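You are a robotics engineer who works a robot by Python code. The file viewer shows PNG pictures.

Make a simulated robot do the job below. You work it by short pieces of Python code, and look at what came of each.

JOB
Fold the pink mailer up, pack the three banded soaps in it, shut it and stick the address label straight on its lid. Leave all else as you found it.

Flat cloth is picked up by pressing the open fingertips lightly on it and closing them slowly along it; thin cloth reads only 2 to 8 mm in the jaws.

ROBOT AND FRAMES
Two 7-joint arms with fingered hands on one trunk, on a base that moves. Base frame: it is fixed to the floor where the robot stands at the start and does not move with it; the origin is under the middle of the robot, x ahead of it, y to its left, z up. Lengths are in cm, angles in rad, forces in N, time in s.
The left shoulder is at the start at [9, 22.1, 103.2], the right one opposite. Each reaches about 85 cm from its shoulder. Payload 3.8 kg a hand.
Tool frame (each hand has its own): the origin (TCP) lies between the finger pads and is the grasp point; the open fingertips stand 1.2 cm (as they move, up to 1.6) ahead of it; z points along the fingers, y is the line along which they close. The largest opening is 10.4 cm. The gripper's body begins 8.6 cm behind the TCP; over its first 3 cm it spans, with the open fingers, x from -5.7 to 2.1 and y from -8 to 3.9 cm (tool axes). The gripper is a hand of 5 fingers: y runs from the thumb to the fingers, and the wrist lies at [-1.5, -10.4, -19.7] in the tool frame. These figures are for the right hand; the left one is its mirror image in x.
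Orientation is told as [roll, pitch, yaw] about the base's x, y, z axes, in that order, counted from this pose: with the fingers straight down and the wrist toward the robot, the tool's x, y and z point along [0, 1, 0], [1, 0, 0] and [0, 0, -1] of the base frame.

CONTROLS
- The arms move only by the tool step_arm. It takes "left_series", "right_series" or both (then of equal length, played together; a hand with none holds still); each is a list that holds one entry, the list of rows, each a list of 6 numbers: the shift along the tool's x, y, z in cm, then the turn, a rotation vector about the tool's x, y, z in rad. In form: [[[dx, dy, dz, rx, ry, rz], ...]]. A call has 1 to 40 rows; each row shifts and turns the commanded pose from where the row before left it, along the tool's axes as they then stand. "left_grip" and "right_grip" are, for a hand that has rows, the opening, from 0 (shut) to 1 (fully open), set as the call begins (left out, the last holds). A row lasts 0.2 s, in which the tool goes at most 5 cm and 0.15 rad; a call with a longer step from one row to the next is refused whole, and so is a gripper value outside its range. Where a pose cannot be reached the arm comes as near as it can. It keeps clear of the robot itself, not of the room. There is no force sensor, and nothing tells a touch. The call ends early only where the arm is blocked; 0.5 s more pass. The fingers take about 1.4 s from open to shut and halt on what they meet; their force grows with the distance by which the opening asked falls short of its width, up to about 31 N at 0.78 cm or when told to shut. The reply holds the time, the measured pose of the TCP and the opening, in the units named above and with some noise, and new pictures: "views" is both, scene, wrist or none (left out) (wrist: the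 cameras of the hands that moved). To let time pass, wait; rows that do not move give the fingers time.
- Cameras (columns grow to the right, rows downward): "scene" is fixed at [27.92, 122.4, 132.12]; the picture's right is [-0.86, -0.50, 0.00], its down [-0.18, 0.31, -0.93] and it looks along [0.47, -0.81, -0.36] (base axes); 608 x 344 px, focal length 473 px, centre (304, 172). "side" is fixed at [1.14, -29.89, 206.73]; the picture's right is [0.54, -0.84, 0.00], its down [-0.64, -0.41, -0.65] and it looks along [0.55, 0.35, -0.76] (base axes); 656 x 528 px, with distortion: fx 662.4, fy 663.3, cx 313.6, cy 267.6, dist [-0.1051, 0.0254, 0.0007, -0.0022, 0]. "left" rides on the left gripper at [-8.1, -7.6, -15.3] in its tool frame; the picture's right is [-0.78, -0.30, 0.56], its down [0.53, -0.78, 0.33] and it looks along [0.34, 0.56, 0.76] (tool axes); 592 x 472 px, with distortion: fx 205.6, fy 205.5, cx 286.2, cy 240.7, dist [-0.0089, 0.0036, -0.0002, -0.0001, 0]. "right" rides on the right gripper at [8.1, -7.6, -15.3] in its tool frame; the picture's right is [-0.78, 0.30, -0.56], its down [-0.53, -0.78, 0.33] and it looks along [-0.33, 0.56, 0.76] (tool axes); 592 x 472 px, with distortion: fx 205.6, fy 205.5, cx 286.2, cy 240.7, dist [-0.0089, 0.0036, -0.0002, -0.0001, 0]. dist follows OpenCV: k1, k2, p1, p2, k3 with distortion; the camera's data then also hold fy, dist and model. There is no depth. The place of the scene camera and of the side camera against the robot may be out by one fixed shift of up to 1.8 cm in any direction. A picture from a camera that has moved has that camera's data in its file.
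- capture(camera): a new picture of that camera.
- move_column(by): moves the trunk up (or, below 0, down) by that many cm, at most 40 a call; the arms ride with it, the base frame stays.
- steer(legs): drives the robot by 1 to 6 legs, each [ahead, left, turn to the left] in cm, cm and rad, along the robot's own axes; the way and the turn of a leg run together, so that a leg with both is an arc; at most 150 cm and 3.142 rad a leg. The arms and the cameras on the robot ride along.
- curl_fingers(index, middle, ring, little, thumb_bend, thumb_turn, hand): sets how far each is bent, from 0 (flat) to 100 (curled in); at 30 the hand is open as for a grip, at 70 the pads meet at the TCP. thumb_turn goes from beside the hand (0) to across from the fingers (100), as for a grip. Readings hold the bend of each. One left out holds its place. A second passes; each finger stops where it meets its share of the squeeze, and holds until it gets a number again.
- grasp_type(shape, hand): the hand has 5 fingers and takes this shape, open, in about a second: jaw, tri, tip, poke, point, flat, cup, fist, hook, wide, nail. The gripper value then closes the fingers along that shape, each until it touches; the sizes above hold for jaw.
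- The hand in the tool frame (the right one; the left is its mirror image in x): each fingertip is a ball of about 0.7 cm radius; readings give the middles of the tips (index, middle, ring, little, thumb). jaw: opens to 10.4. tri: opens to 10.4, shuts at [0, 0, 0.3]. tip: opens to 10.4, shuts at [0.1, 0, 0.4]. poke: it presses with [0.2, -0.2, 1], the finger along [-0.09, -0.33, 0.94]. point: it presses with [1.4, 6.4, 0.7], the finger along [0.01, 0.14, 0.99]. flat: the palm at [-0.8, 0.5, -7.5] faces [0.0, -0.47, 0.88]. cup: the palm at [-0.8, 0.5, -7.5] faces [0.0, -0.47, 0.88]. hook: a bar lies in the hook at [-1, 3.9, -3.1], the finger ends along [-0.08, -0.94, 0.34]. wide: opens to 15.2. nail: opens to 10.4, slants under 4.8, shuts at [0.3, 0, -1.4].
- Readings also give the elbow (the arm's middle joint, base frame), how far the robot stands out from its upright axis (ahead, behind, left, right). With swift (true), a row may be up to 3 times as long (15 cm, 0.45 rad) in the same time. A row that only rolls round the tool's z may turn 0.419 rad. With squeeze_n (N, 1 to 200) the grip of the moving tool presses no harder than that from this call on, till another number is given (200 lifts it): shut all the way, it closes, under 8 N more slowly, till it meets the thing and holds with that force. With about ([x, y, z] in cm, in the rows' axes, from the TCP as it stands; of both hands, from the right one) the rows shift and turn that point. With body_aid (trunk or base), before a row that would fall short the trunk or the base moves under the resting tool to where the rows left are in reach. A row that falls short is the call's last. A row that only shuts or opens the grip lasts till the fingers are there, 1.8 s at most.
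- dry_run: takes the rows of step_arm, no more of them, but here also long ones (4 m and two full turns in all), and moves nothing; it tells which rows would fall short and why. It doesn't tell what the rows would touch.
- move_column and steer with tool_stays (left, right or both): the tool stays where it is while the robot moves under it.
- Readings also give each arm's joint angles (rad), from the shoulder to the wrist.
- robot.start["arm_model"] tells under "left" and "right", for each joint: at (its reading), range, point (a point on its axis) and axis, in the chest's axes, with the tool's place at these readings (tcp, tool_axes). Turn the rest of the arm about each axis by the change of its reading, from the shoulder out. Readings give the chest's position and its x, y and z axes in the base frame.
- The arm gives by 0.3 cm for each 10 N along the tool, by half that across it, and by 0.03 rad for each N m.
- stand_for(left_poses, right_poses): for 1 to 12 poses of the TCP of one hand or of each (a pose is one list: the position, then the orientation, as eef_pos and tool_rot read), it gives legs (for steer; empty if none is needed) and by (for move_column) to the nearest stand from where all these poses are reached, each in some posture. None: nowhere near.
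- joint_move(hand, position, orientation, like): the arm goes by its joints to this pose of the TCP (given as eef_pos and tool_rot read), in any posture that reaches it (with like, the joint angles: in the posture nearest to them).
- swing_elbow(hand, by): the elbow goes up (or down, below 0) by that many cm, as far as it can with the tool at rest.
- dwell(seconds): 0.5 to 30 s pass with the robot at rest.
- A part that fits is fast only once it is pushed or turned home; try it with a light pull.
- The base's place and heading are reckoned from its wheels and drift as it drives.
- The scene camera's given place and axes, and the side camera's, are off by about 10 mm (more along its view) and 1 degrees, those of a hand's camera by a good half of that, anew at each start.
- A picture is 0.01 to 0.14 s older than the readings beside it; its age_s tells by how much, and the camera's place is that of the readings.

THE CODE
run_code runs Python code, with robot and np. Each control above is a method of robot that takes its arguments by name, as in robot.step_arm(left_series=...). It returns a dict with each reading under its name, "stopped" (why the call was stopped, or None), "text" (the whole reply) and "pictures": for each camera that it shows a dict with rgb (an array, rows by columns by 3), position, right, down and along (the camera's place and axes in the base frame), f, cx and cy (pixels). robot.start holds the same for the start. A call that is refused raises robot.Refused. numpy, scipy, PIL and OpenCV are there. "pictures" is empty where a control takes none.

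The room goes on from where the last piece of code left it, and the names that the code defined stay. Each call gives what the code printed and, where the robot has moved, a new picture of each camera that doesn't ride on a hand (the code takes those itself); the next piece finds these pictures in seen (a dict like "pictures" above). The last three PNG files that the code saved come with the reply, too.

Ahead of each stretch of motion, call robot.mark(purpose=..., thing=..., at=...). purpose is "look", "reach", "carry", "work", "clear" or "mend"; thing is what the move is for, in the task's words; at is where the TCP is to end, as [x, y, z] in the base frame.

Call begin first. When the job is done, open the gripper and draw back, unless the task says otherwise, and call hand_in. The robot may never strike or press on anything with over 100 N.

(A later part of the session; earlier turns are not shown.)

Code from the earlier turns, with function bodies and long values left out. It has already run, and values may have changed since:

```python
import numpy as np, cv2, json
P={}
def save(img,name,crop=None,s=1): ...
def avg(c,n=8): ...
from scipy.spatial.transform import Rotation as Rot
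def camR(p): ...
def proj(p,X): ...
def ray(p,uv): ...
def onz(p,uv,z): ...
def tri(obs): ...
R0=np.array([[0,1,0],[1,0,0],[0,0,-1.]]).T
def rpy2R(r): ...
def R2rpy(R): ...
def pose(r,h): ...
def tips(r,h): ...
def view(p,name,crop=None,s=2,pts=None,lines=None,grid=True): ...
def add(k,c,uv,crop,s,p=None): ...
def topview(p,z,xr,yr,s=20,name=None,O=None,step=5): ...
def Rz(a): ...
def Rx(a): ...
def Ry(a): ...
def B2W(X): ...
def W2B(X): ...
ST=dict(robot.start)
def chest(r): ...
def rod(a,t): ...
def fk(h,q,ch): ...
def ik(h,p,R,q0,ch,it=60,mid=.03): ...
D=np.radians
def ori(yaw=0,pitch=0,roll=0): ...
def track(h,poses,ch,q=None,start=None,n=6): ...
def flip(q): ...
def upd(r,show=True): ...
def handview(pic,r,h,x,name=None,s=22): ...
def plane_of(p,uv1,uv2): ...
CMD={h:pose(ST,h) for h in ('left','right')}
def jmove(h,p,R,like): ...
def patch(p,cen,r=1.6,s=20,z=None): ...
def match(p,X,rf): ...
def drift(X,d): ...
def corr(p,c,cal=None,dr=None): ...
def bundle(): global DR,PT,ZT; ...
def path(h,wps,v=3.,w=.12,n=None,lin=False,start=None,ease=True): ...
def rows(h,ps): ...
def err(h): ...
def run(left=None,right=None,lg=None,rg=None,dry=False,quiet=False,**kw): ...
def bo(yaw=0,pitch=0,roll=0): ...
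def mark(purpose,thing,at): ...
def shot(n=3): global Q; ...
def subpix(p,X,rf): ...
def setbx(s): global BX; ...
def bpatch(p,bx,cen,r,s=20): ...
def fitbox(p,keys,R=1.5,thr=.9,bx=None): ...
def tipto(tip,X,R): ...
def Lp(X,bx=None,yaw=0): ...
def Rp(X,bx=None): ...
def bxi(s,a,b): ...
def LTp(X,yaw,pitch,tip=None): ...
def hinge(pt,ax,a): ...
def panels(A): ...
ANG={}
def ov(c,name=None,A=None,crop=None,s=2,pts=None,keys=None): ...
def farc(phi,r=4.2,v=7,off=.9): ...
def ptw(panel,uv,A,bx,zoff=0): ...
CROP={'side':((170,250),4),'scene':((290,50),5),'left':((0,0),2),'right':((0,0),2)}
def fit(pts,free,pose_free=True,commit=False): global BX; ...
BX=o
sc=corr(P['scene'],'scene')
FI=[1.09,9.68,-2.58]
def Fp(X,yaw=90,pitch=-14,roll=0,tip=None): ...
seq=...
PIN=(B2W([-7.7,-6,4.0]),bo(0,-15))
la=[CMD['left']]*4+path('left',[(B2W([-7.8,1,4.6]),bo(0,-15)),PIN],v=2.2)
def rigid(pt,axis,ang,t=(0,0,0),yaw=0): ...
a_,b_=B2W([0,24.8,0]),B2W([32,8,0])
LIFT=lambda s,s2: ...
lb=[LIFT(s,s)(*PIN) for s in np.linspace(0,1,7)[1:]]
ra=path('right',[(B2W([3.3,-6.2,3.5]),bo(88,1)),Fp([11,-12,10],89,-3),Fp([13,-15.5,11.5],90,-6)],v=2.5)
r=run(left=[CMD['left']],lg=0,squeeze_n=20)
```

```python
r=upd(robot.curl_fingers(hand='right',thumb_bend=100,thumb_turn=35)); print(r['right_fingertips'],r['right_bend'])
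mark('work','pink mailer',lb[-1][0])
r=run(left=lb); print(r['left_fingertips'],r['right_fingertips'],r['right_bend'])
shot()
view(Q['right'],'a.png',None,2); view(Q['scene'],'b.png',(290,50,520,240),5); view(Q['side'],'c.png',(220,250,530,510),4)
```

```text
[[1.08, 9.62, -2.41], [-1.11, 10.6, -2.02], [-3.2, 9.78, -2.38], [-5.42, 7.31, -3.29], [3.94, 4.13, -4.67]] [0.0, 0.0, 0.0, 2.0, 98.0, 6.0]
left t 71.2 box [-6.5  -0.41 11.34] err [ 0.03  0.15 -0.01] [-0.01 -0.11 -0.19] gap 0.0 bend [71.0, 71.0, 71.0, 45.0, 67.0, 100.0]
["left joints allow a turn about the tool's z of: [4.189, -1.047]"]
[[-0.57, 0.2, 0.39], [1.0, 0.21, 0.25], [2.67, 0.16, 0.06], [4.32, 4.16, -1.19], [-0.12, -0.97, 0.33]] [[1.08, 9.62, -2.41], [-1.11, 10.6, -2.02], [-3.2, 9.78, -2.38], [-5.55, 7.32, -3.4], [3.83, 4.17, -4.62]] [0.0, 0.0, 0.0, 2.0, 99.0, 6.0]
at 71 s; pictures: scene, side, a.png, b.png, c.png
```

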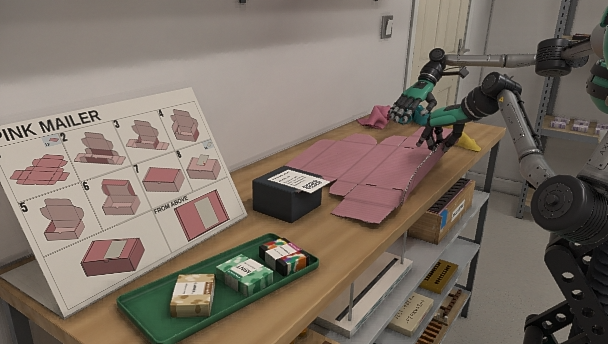

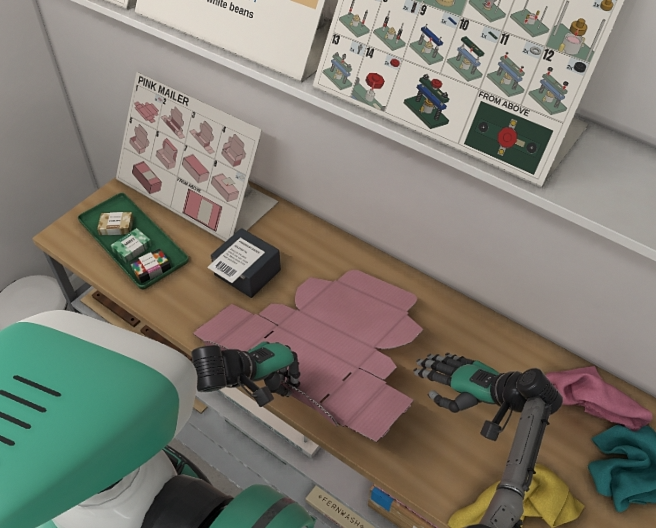

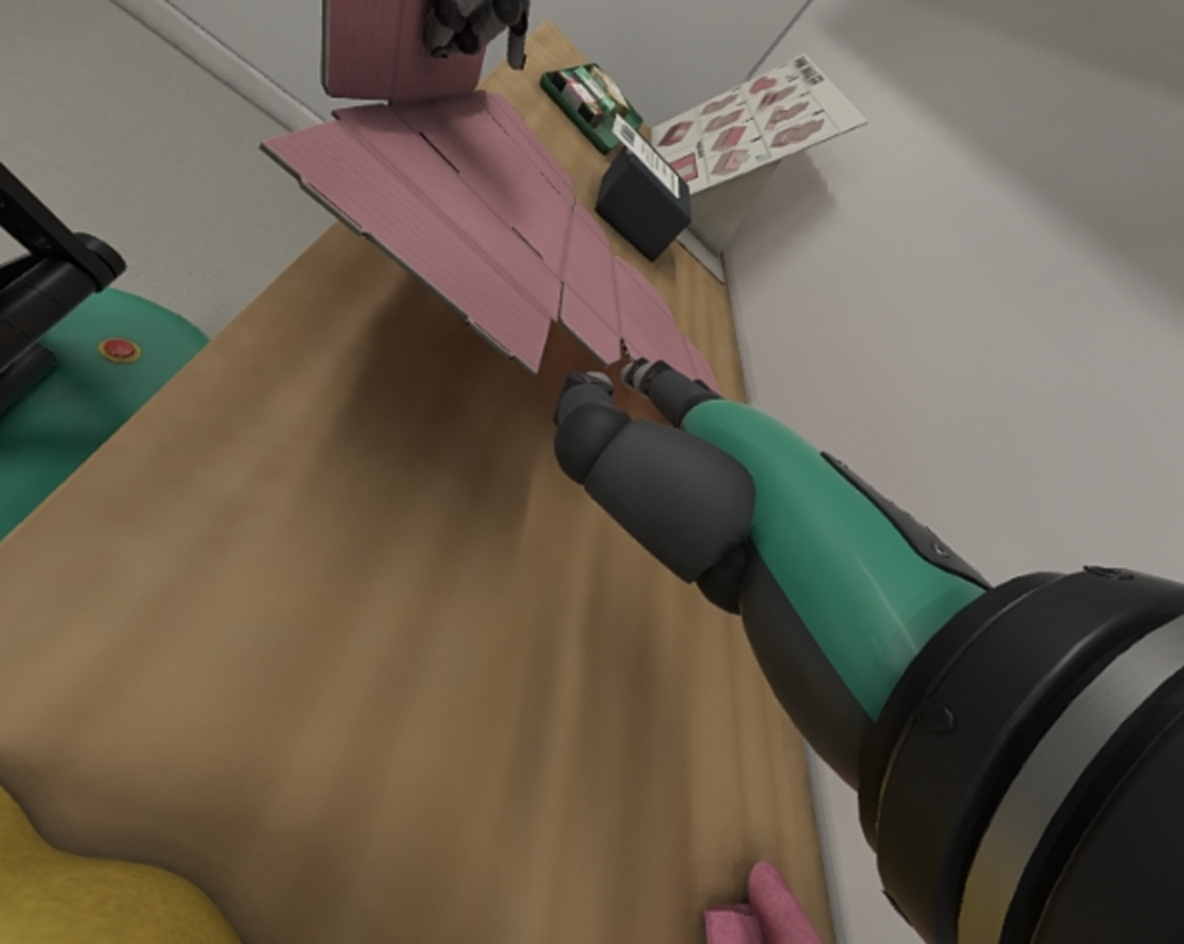

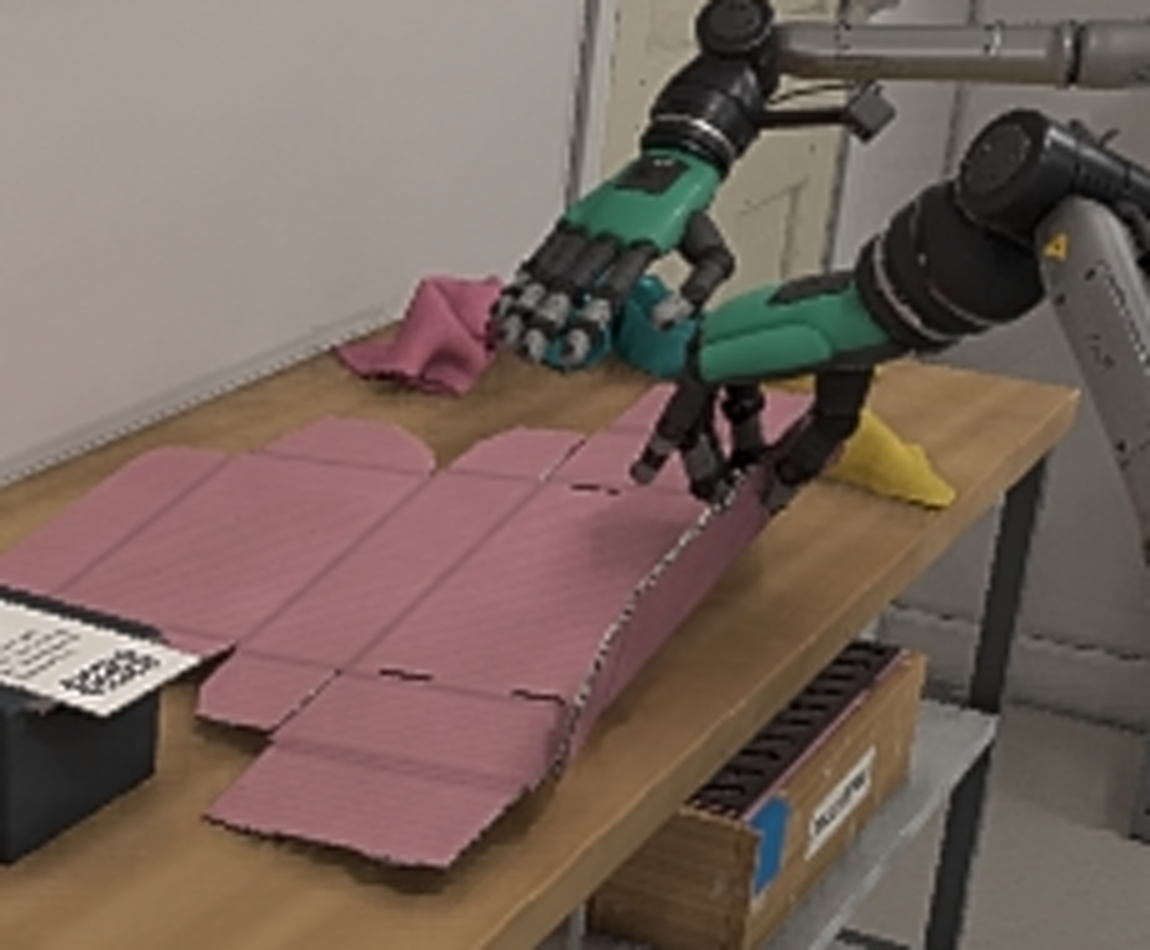

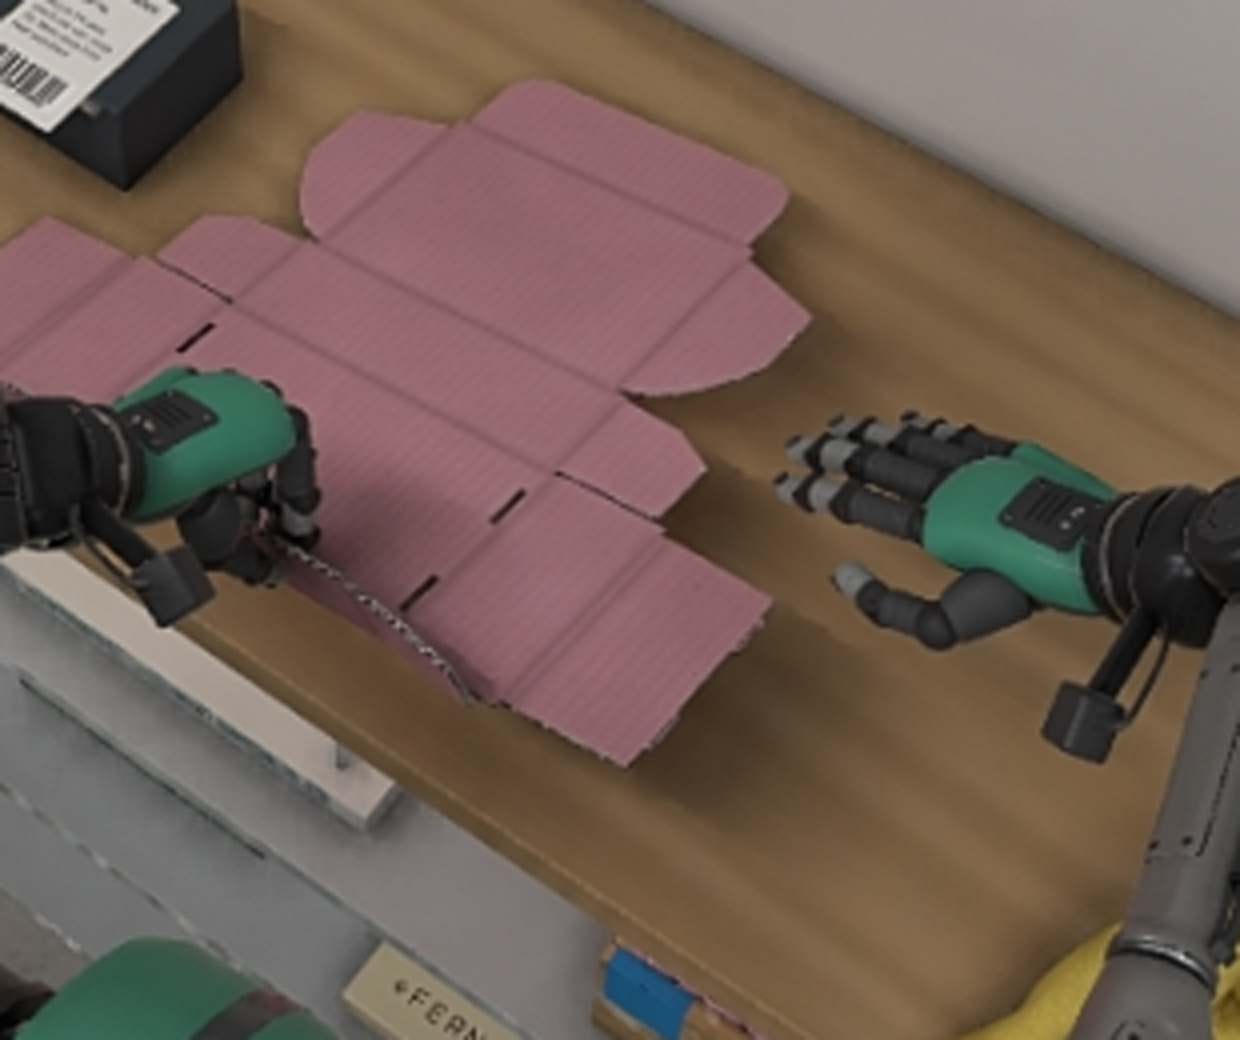

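```python
r=upd(robot.curl_fingers(hand='right',thumb_bend=100,thumb_turn=100)); print(r['right_fingertips'],r['right_bend'])
BXflat=dict(BX)
CROP['side2']=((220,250),4)
Q['side2']=Q['side']
ANG.update(roll=-12,pitch=6,dz=5,b=0,oL=0,oR=0)
pts=[('side2','floor',(3.5,-10.67),(508,506)),('side2','floor',(-3.5,-10.67),(420,592)),('side2','floor',(3.5,10.67),(196,337)),('side2','iR',(6.05,-24.75),(773,602)),('side2','iR',(-6.05,-24.75),(627,768)),('side2','ebR',(11.37,-17.2),(707,467)),('side2','dR',(23.4,-15.8),(812,317)),('side2','dL',(23.4,15.8),(360,110)),('side2','iL',(6.05,24.75),(49,215)),
('scene','floor',(3.5,10.67),(405,675)),('scene','floor',(-3.5,10.67),(538,695)),('scene','iL',(6.05,24.75),(205,820)),('scene','iL',(-6.05,24.75),(448,866)),('scene','floor',(3.5,-10.67),(596,488)),
('right','iR',(6.05,-24.75),(537,373)),('right','iR',(-6.05,-24.75),(261,147)),('right','floor',(3.5,-10.67),(527,243)),('right','floor',(-3.5,-10.67),(440,152))]
BX={'c':BX['c']+[1,5,0],'th':BX['th']+D(3)}
fit(pts,['roll','pitch','dz','b','oL','oR'],commit=True)
for pn,uv in (('b',(12,-9)),('ebR',(11.37,-17.2)),('dR',(19,-15.8)),('dR',(23.4,-15.8)),('iR',(6,-24.7)),('floor',(-6.6,-11)),('floor',(-6.6,11))): print(pn,uv,W2B(ptw(pn,uv,ANG,BX)))
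print(W2B(tips(ST,'right')))
shot()
view(Q['right'],'a.png',None,2,tips(ST,'right')); view(Q['scene'],'b.png',(350,40,480,150),9,tips(ST,'right'))
```

```text
[[1.08, 9.62, -2.41], [-1.11, 10.6, -2.02], [-3.2, 9.78, -2.38], [-5.55, 7.32, -3.4], [3.87, 3.99, -4.7]] [0.0, 0.0, 0.0, 1.0, 99.0, 6.0]
[58.71 13.42 85.96] -7.72 {'roll': np.float64(-11.3), 'pitch': np.float64(7.2), 'dz': np.float64(5.7), 'b': np.float64(1.4), 'oL': np.float64(-0.2), 'oR': np.float64(-0.5)} res mm [0.4 0.8 0.5 0.6 1.3 0.7 0.2 0.3 1.5 0.9 0.9 1.6 1.4 1.2 1.5 0.5 1.3 1.8]
b (12, -9) [12.16 -8.77  6.17]
ebR (11.37, -17.2) [ 11.73 -16.81   7.83]
dR (19, -15.8) [ 19.29 -15.41   6.78]
dR (23.4, -15.8) [ 23.67 -15.38   6.33]
iR (6, -24.7) [  6.56 -24.21   9.74]
floor (-6.6, -11) [ -6.26 -10.76   8.76]
floor (-6.6, 11) [-6.8  10.82  4.49]
[[ 11.34 -21.58  11.24]
 [ 13.61 -20.76  10.95]
 [ 15.62 -21.79  11.23]
 [ 17.75 -24.53  12.  ]
 [  8.07 -27.16  12.95]]
at 72 s; pictures: scene, side, a.png, b.png
```

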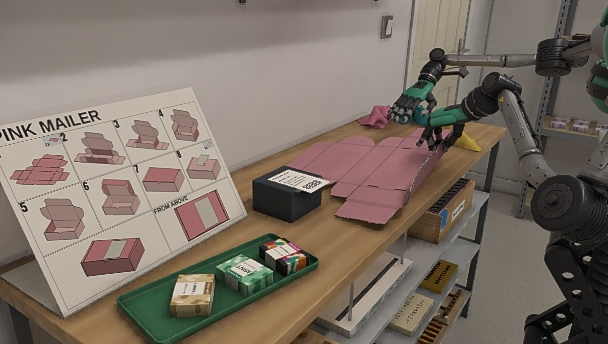

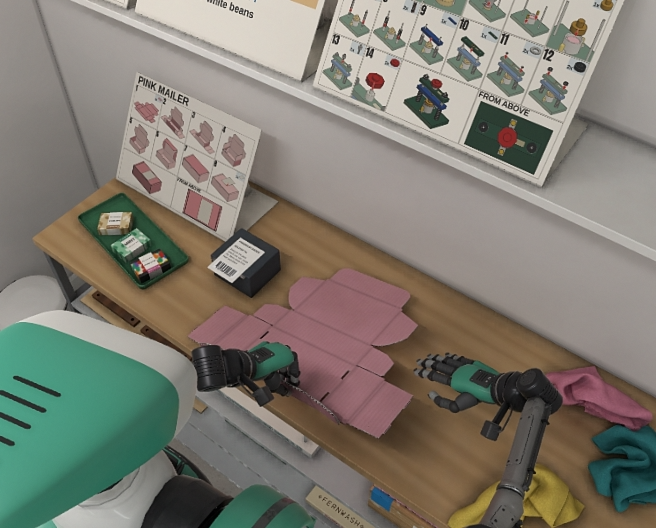

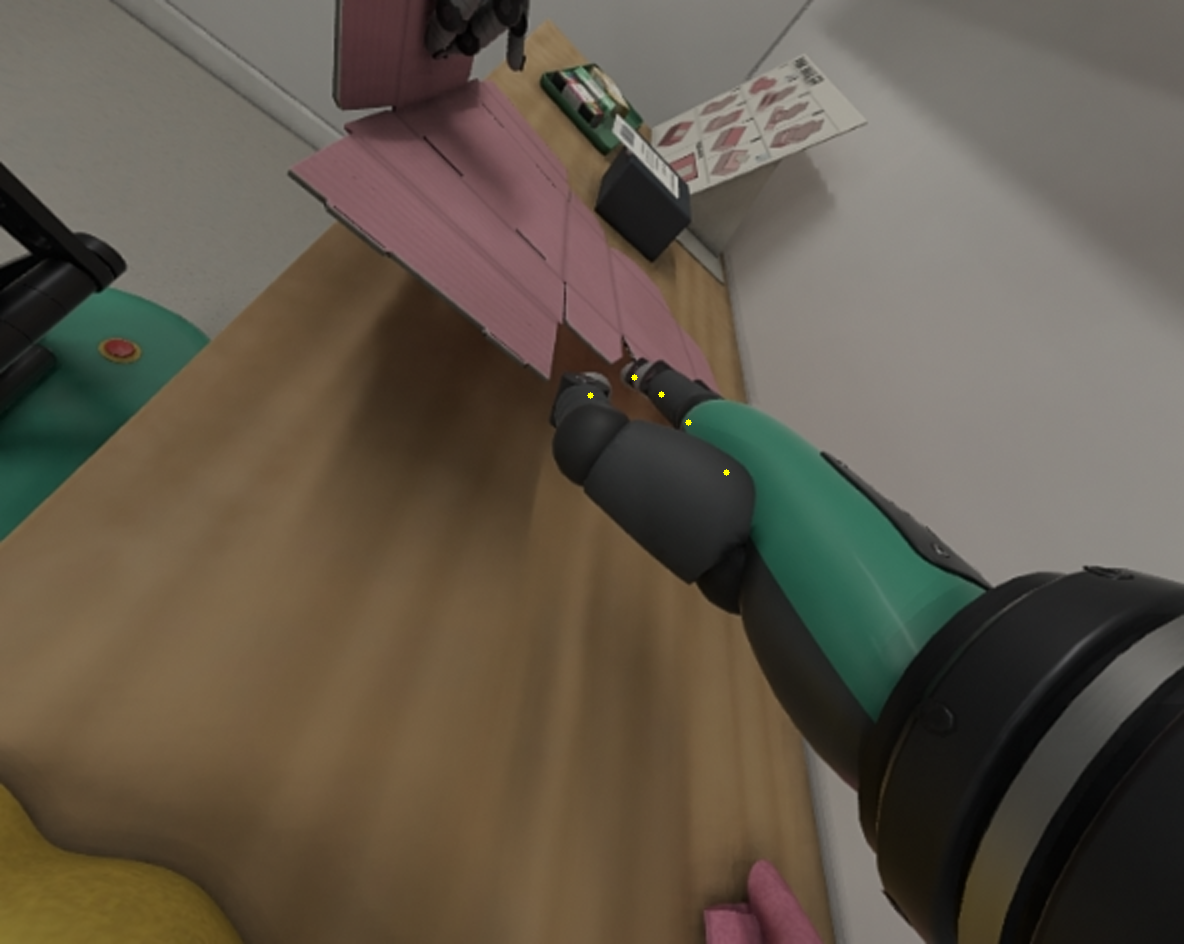

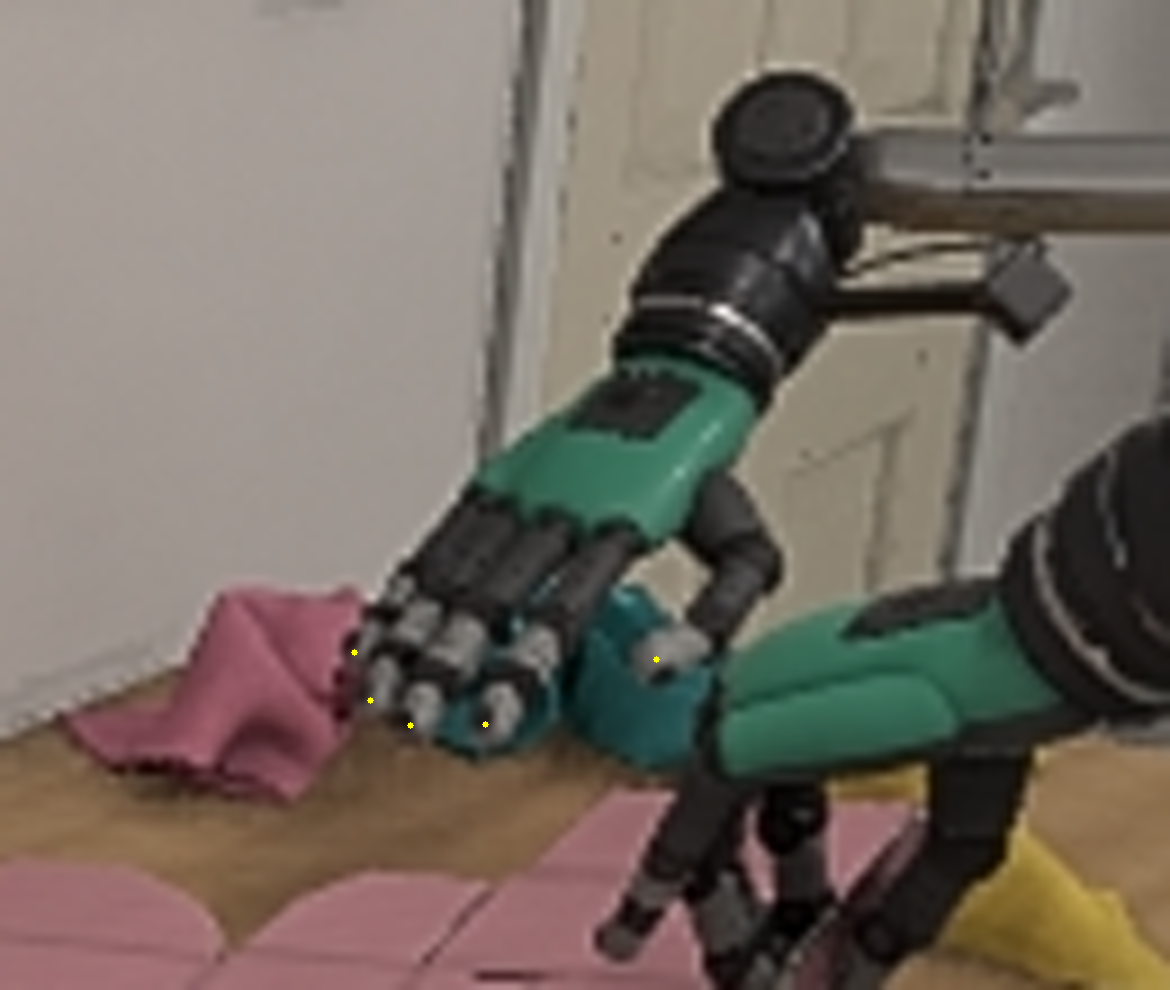

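```python
print(ST['left_fingertips'])
r=upd(robot.curl_fingers(hand='right',thumb_bend=80,thumb_turn=100)); print(r['right_fingertips'],r['right_bend'],r['left_fingertips'])
shot(); Q['side2']=Q['side']
view(Q['right'],'a.png',None,2,tips(ST,'right')); view(Q['scene'],'b.png',(290,50,520,240),5); view(Q['side'],'c.png',(170,250,450,510),4)
```

```text
[[-0.49, 0.24, 0.38], [1.17, 0.16, 0.24], [2.67, 0.16, 0.06], [4.21, 4.13, -1.2], [-0.01, -1.02, 0.24]]
[[1.08, 9.62, -2.41], [-1.11, 10.6, -2.02], [-3.2, 9.78, -2.38], [-5.5, 7.52, -3.48], [5.91, 1.3, -2.45]] [0.0, 0.0, 0.0, 0.0, 82.0, 33.0] [[-0.49, 0.24, 0.38], [1.17, 0.16, 0.24], [2.67, 0.16, 0.06], [4.21, 4.13, -1.2], [-0.01, -1.02, 0.24]]
at 74 s; pictures: scene, side, a.png, b.png, c.png
```

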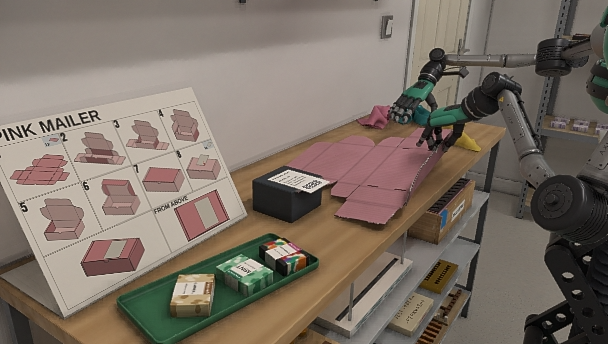

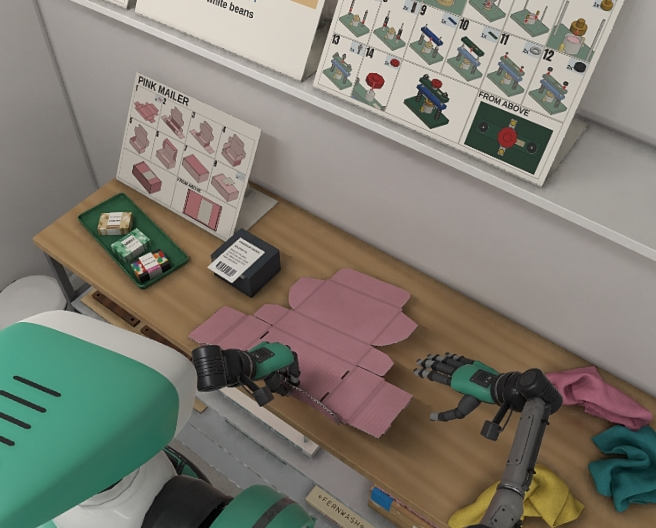

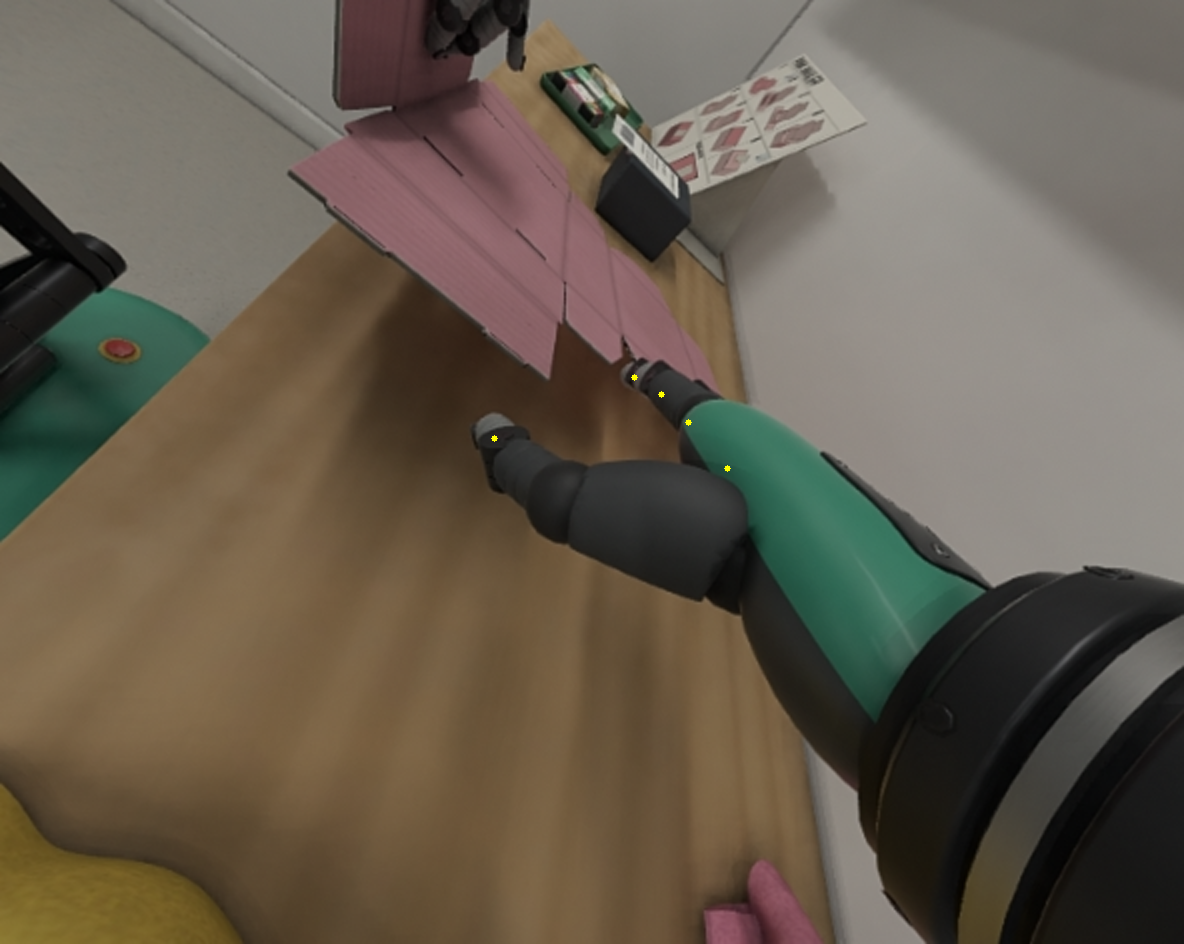

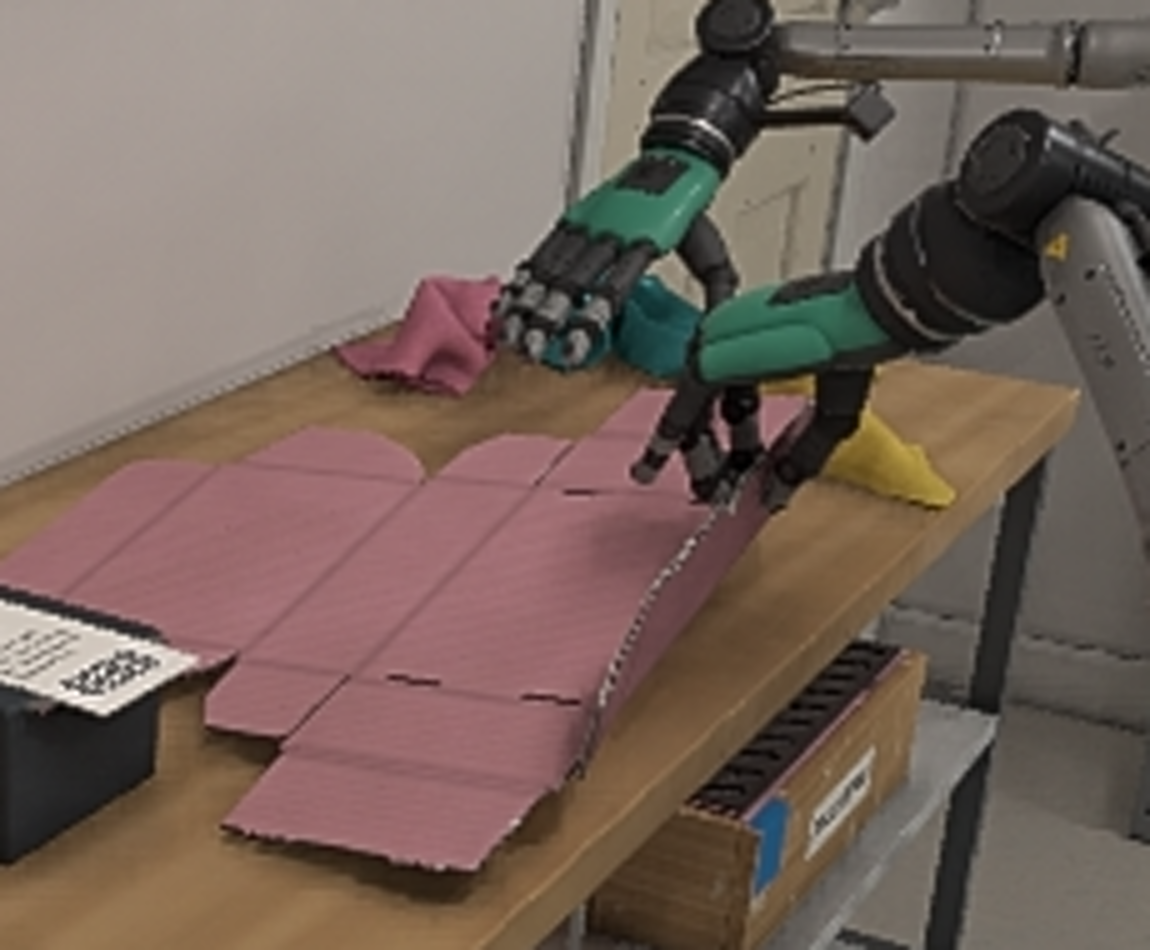

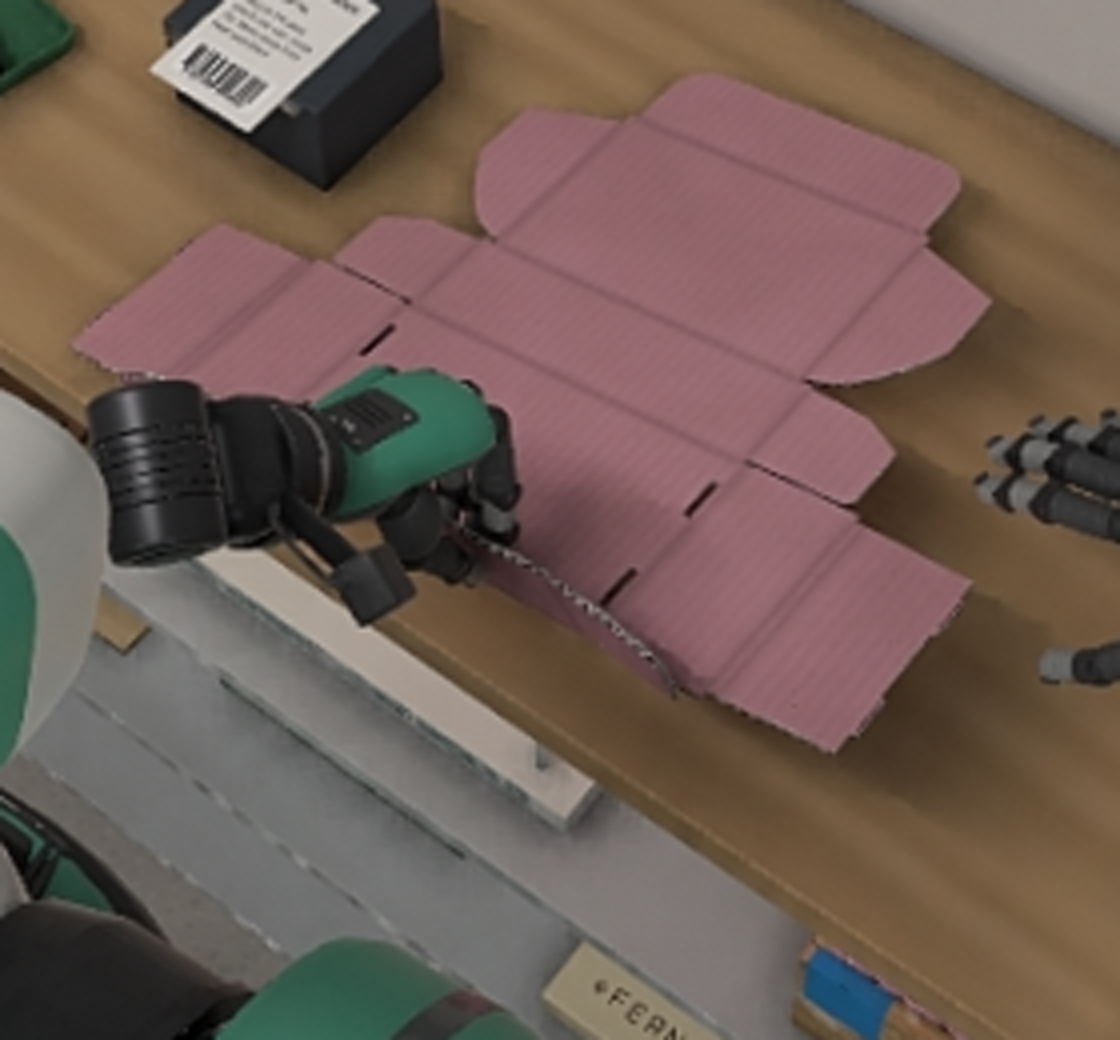

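```python
r=upd(robot.dwell(seconds=1.0)); print(r['right_fingertips'],r['right_bend'])
pts=[('side','floor',(3.5,-10.67),(702,500)),('side','floor',(-3.5,-10.67),(620,585)),('side','floor',(3.5,10.67),(378,340)),('side','iR',(6.05,-24.75),(973,582)),('side','iR',(-6.05,-24.75),(835,754)),('side','ebR',(11.37,-17.2),(895,453)),('side','dR',(23.4,-15.8),(992,301)),('side','dL',(23.4,15.8),(528,108)),('side','iL',(6.05,24.75),(222,222)),('side','iL',(-6.05,24.75),(73,347)),
('scene','floor',(3.5,10.67),(413,680)),('scene','floor',(-3.5,10.67),(550,699)),('scene','iL',(6.05,24.75),(222,828)),('scene','iL',(-6.05,24.75),(477,870)),('scene','floor',(3.5,-10.67),(580,492)),
('right','iR',(6.05,-24.75),(549,379)),('right','iR',(-6.05,-24.75),(290,174)),('right','floor',(3.5,-10.67),(530,243)),('right','floor',(-3.5,-10.67),(443,156))]
fit(pts,['roll','pitch','dz','b'],commit=True)
for pn,uv in (('b',(12,-9)),('ebR',(11.37,-17.2)),('dR',(19,-15.8)),('dR',(23.4,-15.8)),('iR',(6,-24.7)),('floor',(-6.6,-11)),('floor',(-6.6,11))): print(pn,uv,W2B(ptw(pn,uv,ANG,BX)))
print(W2B(tips(ST,'right')))
shot()
view(Q['right'],'a.png',None,2,tips(ST,'right')); view(Q['side'],'b.png',(380,320,560,460),6,tips(ST,'right'))
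```

```text
[[1.08, 9.62, -2.41], [-1.11, 10.6, -2.02], [-3.2, 9.78, -2.38], [-5.5, 7.52, -3.48], [5.7, 1.27, -2.23]] [0.0, 0.0, 0.0, 0.0, 85.0, 24.0]
[58.5  13.87 85.96] -4.96 {'roll': np.float64(-10.6), 'pitch': np.float64(7.4), 'dz': np.float64(5.6), 'b': np.float64(1.2)} res mm [0.9 1.4 0.1 1.  0.8 0.7 0.3 0.4 1.1 0.9 1.  1.2 0.9 1.2 5.  0.5 0.6 1.6 1.8]
b (12, -9) [12.15 -8.8   5.98]
ebR (11.37, -17.2) [ 11.71 -16.86   7.55]
dR (19, -15.8) [ 19.27 -15.46   6.45]
dR (23.4, -15.8) [ 23.64 -15.44   5.97]
iR (6, -24.7) [  6.54 -24.27   9.41]
floor (-6.6, -11) [ -6.26 -10.78   8.65]
floor (-6.6, 11) [-6.79 10.84  4.64]
[[ 10.54 -22.53  11.24]
 [ 12.85 -21.82  10.95]
 [ 14.8  -22.94  11.23]
 [ 16.77 -25.59  12.1 ]
 [  4.86 -30.14  10.22]]
at 75 s; pictures: scene, side, a.png, b.png
```

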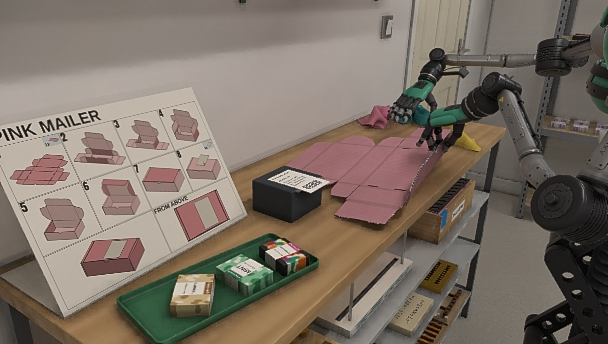

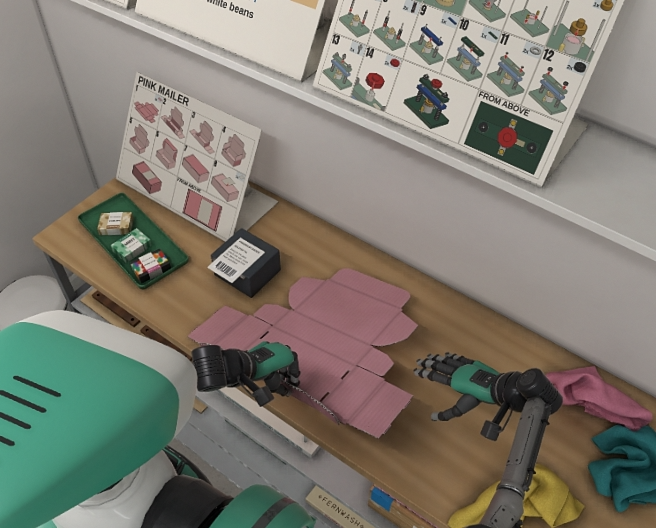

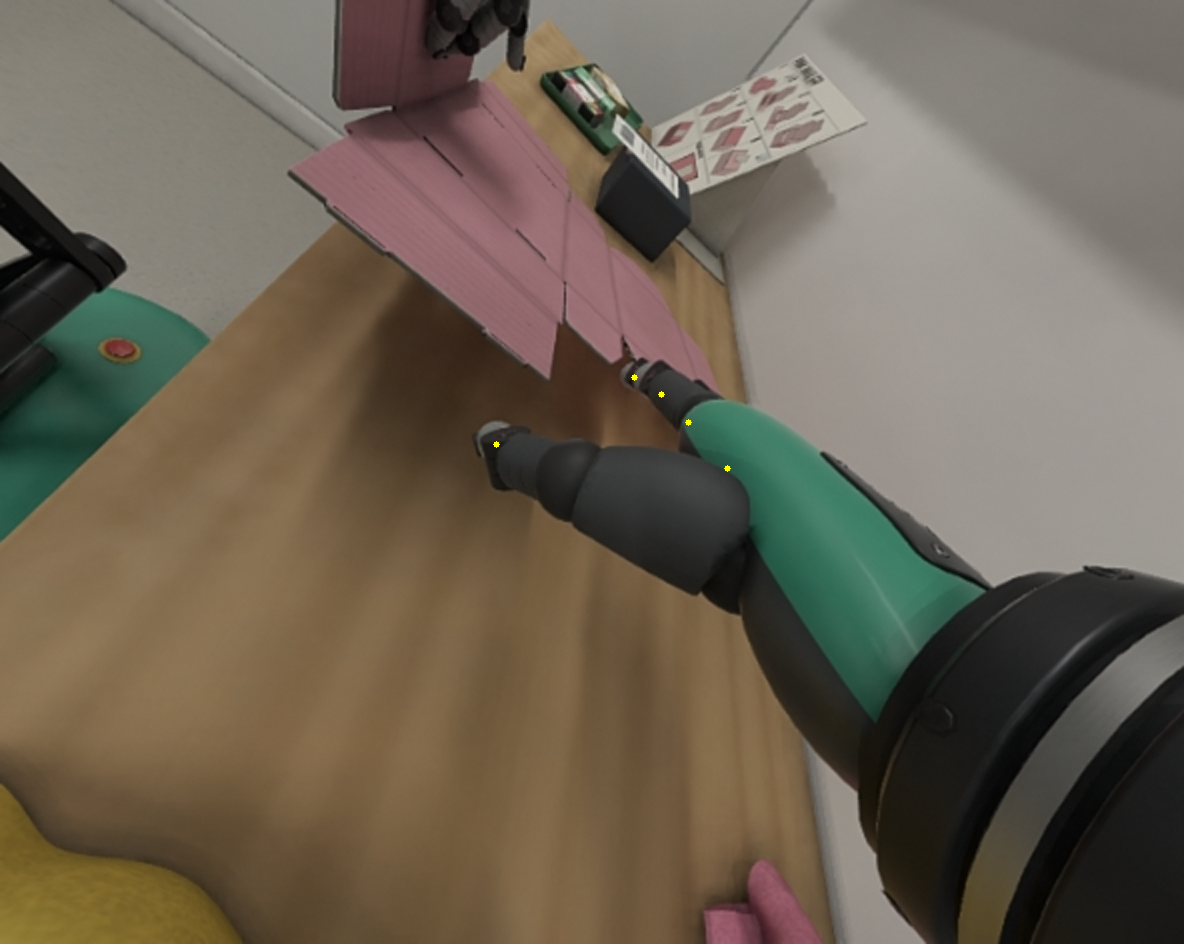

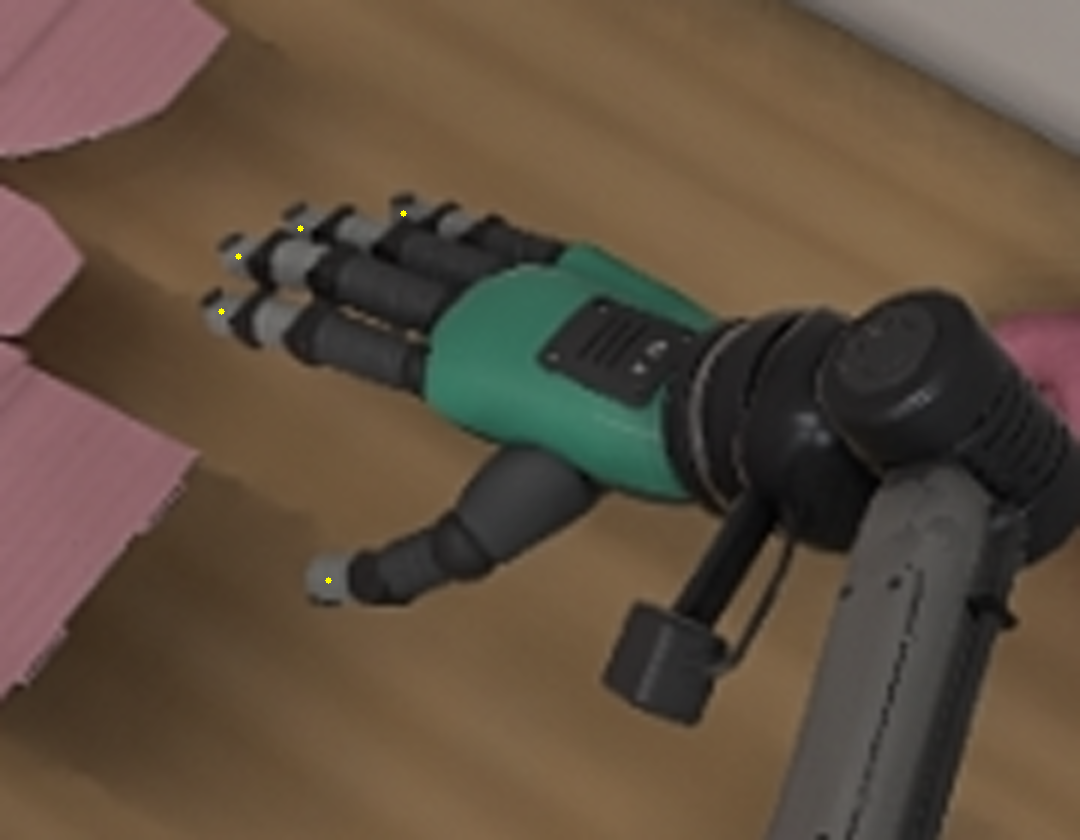

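```python
r=upd(robot.curl_fingers(hand='right',thumb_bend=0,thumb_turn=100)); print(r['right_fingertips'],r['right_bend'])
def boxT(bx,A):
    T=np.eye(4); T[:3,:3]=Rz(bx['th'])@Ry(D(A.get('pitch',0)))@Rx(D(A.get('roll',0))); T[:3,3]=bx['c']+[0,0,A.get('dz',0)]; return T
def P2T(x): T=np.eye(4); T[:3,:3]=x[1]; T[:3,3]=x[0]; return T
def T2P(T): return T[:3,3].copy(),T[:3,:3].copy()
GR=np.linalg.inv(boxT(BX,ANG))@P2T(CMD['left']); print('grip in box',GR[:3,3],np.degrees(R2rpy(GR[:3,:3])))
BX={'c':np.array([57.8,13,BX['c'][2]]),'th':D(-9)}
L1=T2P(boxT(BX,ANG)@GR)
FI=[1.08,9.62,-2.41]
seq=[Fp([12.3,-19.5,6.5],90,-9),Fp([12.3,-16,4.6],90,-9),Fp([12.3,-9,4.4],90,-9),Fp([9.2,-9,5],90,-9),Fp([7.4,-9,6],90,-9),Fp([2.4,-9,4.2],90,-4)]
for s_,o in zip(seq,track('right',seq,chest(ST))): print(o[0],'%.2f %.2f m%.2f'%o[1:4],'J6',o[4][5],'thumb',s_[0]+s_[1]@[0,-8.4,-1.5],'little',W2B(s_[0]+s_[1]@[-5.4,7.79,-3.74]))
run(right=path('right',seq,v=4),dry=True)
```

```text
[[1.08, 9.62, -2.41], [-1.11, 10.6, -2.02], [-3.2, 9.78, -2.38], [-5.52, 7.42, -3.36], [6.33, -7.59, -2.36]] [0.0, 0.0, 0.0, 1.0, 5.0, 55.0]
grip in box [-7.53 -5.93  3.74] [ -1.22 -14.92  -5.32]
[ 0.89  0.65 -0.75  0.84  1.76 -1.36 -1.57] 0.00 0.00 m0.64 J6 [ 65.91 -30.84 106.43] thumb [ 65.2  -25.79  88.75] little [ 18.78 -21.52   7.53]
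[ 0.86  0.56 -0.69  0.82  1.67 -1.33 -1.55] 0.00 0.00 m0.67 J6 [ 66.46 -27.38 104.53] thumb [ 65.75 -22.33  86.85] little [ 18.78 -18.02   5.63]
[ 0.86  0.45 -0.7   0.85  1.58 -1.27 -1.45] 0.00 0.00 m0.74 J6 [ 67.56 -20.46 104.33] thumb [ 66.85 -15.42  86.65] little [ 18.78 -11.02   5.43]
[ 0.74  0.56 -0.68  1.11  1.58 -1.24 -1.33] 0.00 0.00 m0.77 J6 [ 64.49 -19.98 104.93] thumb [ 63.78 -14.94  87.25] little [ 15.68 -11.02   6.03]
[ 0.69  0.62 -0.68  1.25  1.59 -1.22 -1.26] 0.00 0.00 m0.79 J6 [ 62.72 -19.7  105.93] thumb [ 62.01 -14.65  88.25] little [ 13.88 -11.02   7.03]
[ 0.59  0.74 -0.73  1.51  1.52 -1.15 -1.09] 0.00 0.00 m0.86 J6 [ 57.98 -17.63 106.04] thumb [ 57.03 -14.13  88.  ] little [  8.88 -10.92   5.4 ]
every row is in reach
right fingertips at the last pose, as now bent (base frame): [[58.8, 3.7, 90.1], [61.1, 4.4, 89.8], [63.0, 3.2, 90.2], [64.9, 0.4, 91.0], [51.0, -12.3, 89.0]]
at 76 s; pictures: scene, side
```

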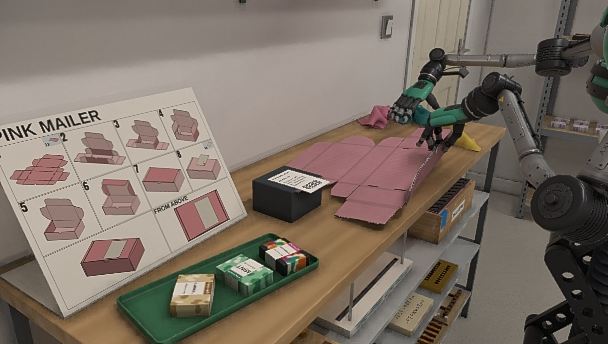

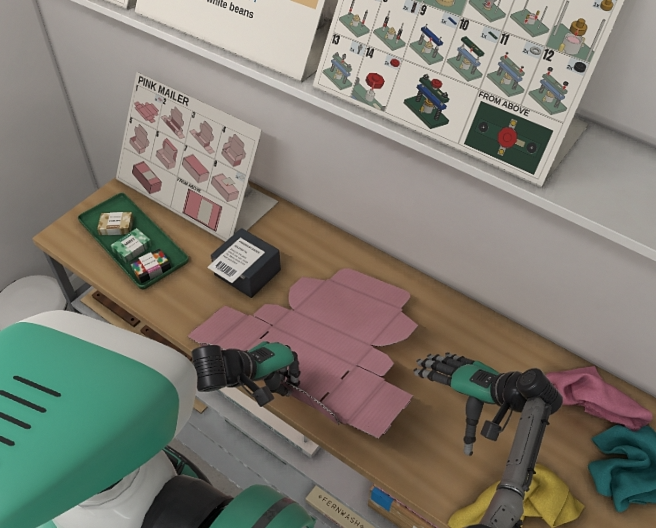

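```python
r=upd(robot.curl_fingers(hand='right',thumb_bend=0,thumb_turn=100)); print(r['right_fingertips'],r['right_bend'])
if r['right_bend'][5]<95:
    r=upd(robot.dwell(seconds=.6)); print(r['right_fingertips'],r['right_bend'])
```

```text
[[1.08, 9.62, -2.41], [-1.11, 10.6, -2.02], [-3.2, 9.78, -2.38], [-5.44, 7.35, -3.42], [0.44, -7.19, -0.36]] [0.0, 0.0, 0.0, 1.0, 19.0, 93.0]
[[1.08, 9.62, -2.41], [-1.11, 10.6, -2.02], [-3.2, 9.78, -2.38], [-5.43, 7.53, -3.37], [0.28, -7.33, -0.35]] [0.0, 0.0, 0.0, 1.0, 14.0, 95.0]
at 78 s; pictures: scene, side
```

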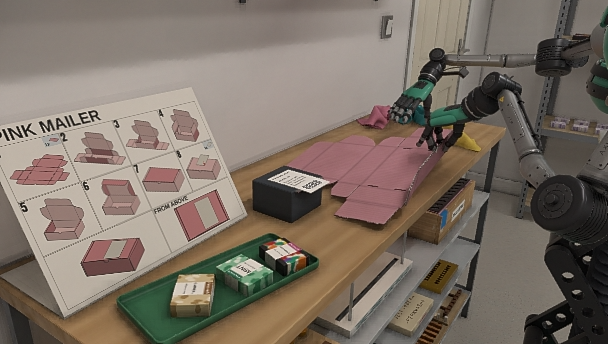

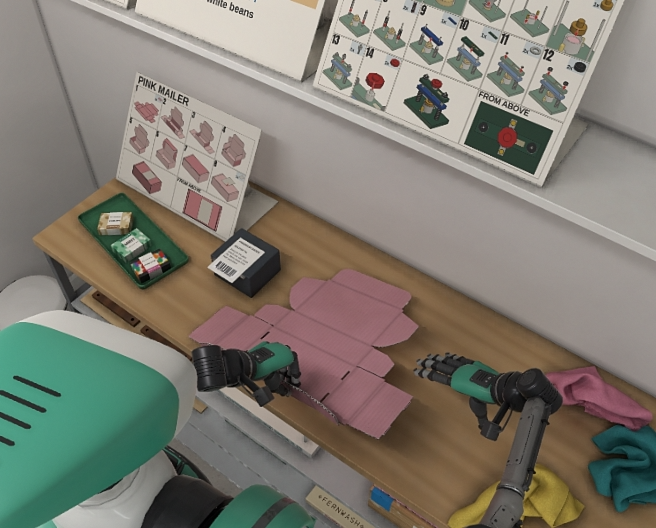

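```python
A1=dict(ANG); A1.update(roll=-15,dz=7.4,pitch=8)
L1=T2P(boxT(BX,A1)@GR)
ra=path('right',[Fp([12.4,-20,7.5],90,-5),Fp([12.4,-16.5,5.2],90,-5),Fp([12.4,-9,4.8],90,-5)],v=2)
la=path('left',[L1],n=5)
mark('reach','back wall of the pink mailer',ra[-1][0])
r=run(left=la,right=ra); print(W2B(tips(ST,'right')))
ANG.update(A1)
shot()
def ov(c,name=None,A=None,crop=None,s=2,pts=None,keys=None):
    A=ANG if A is None else A; pl=panels(A); T=boxT(BX,A)
    if crop is None: crop={'side':(170,250,450,510),'scene':(290,50,520,240)}.get(c); s={'side':4,'scene':5}.get(c,s)
    return view(Q[c],name,crop,s,pts,[v@T[:3,:3].T+T[:3,3] for k,v in pl.items() if keys is None or k in keys])
ov('right','a.png'); ov('scene','b.png'); ov('side','c.png')
```

```text
left t 79.9 box [-6.61 -4.61 13.38] err [ 0.16  0.12 -0.17] [ 0.17 -0.11  0.03] gap 0.0 bend [70.0, 71.0, 72.0, 45.0, 67.0, 100.0]
right t 79.9 box [ 13.63 -18.39   1.66] err [ 0.14 -0.04  0.09] [0.07 0.16 0.26] gap 15.72 bend [0.0, 0.0, 0.0, 0.0, 9.0, 93.0]
["left joints allow a turn about the tool's z of: [4.189, -1.047]", "right joints allow a turn about the tool's z of: [3.316, -0.349]"]
[[ 12.51  -9.03   4.91]
 [ 14.7   -8.01   4.6 ]
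 [ 16.79  -8.85   4.88]
 [ 19.17 -11.17   5.76]
 [ 13.33 -25.82   1.52]]
at 80 s; pictures: scene, side, a.png, b.png, c.png
```

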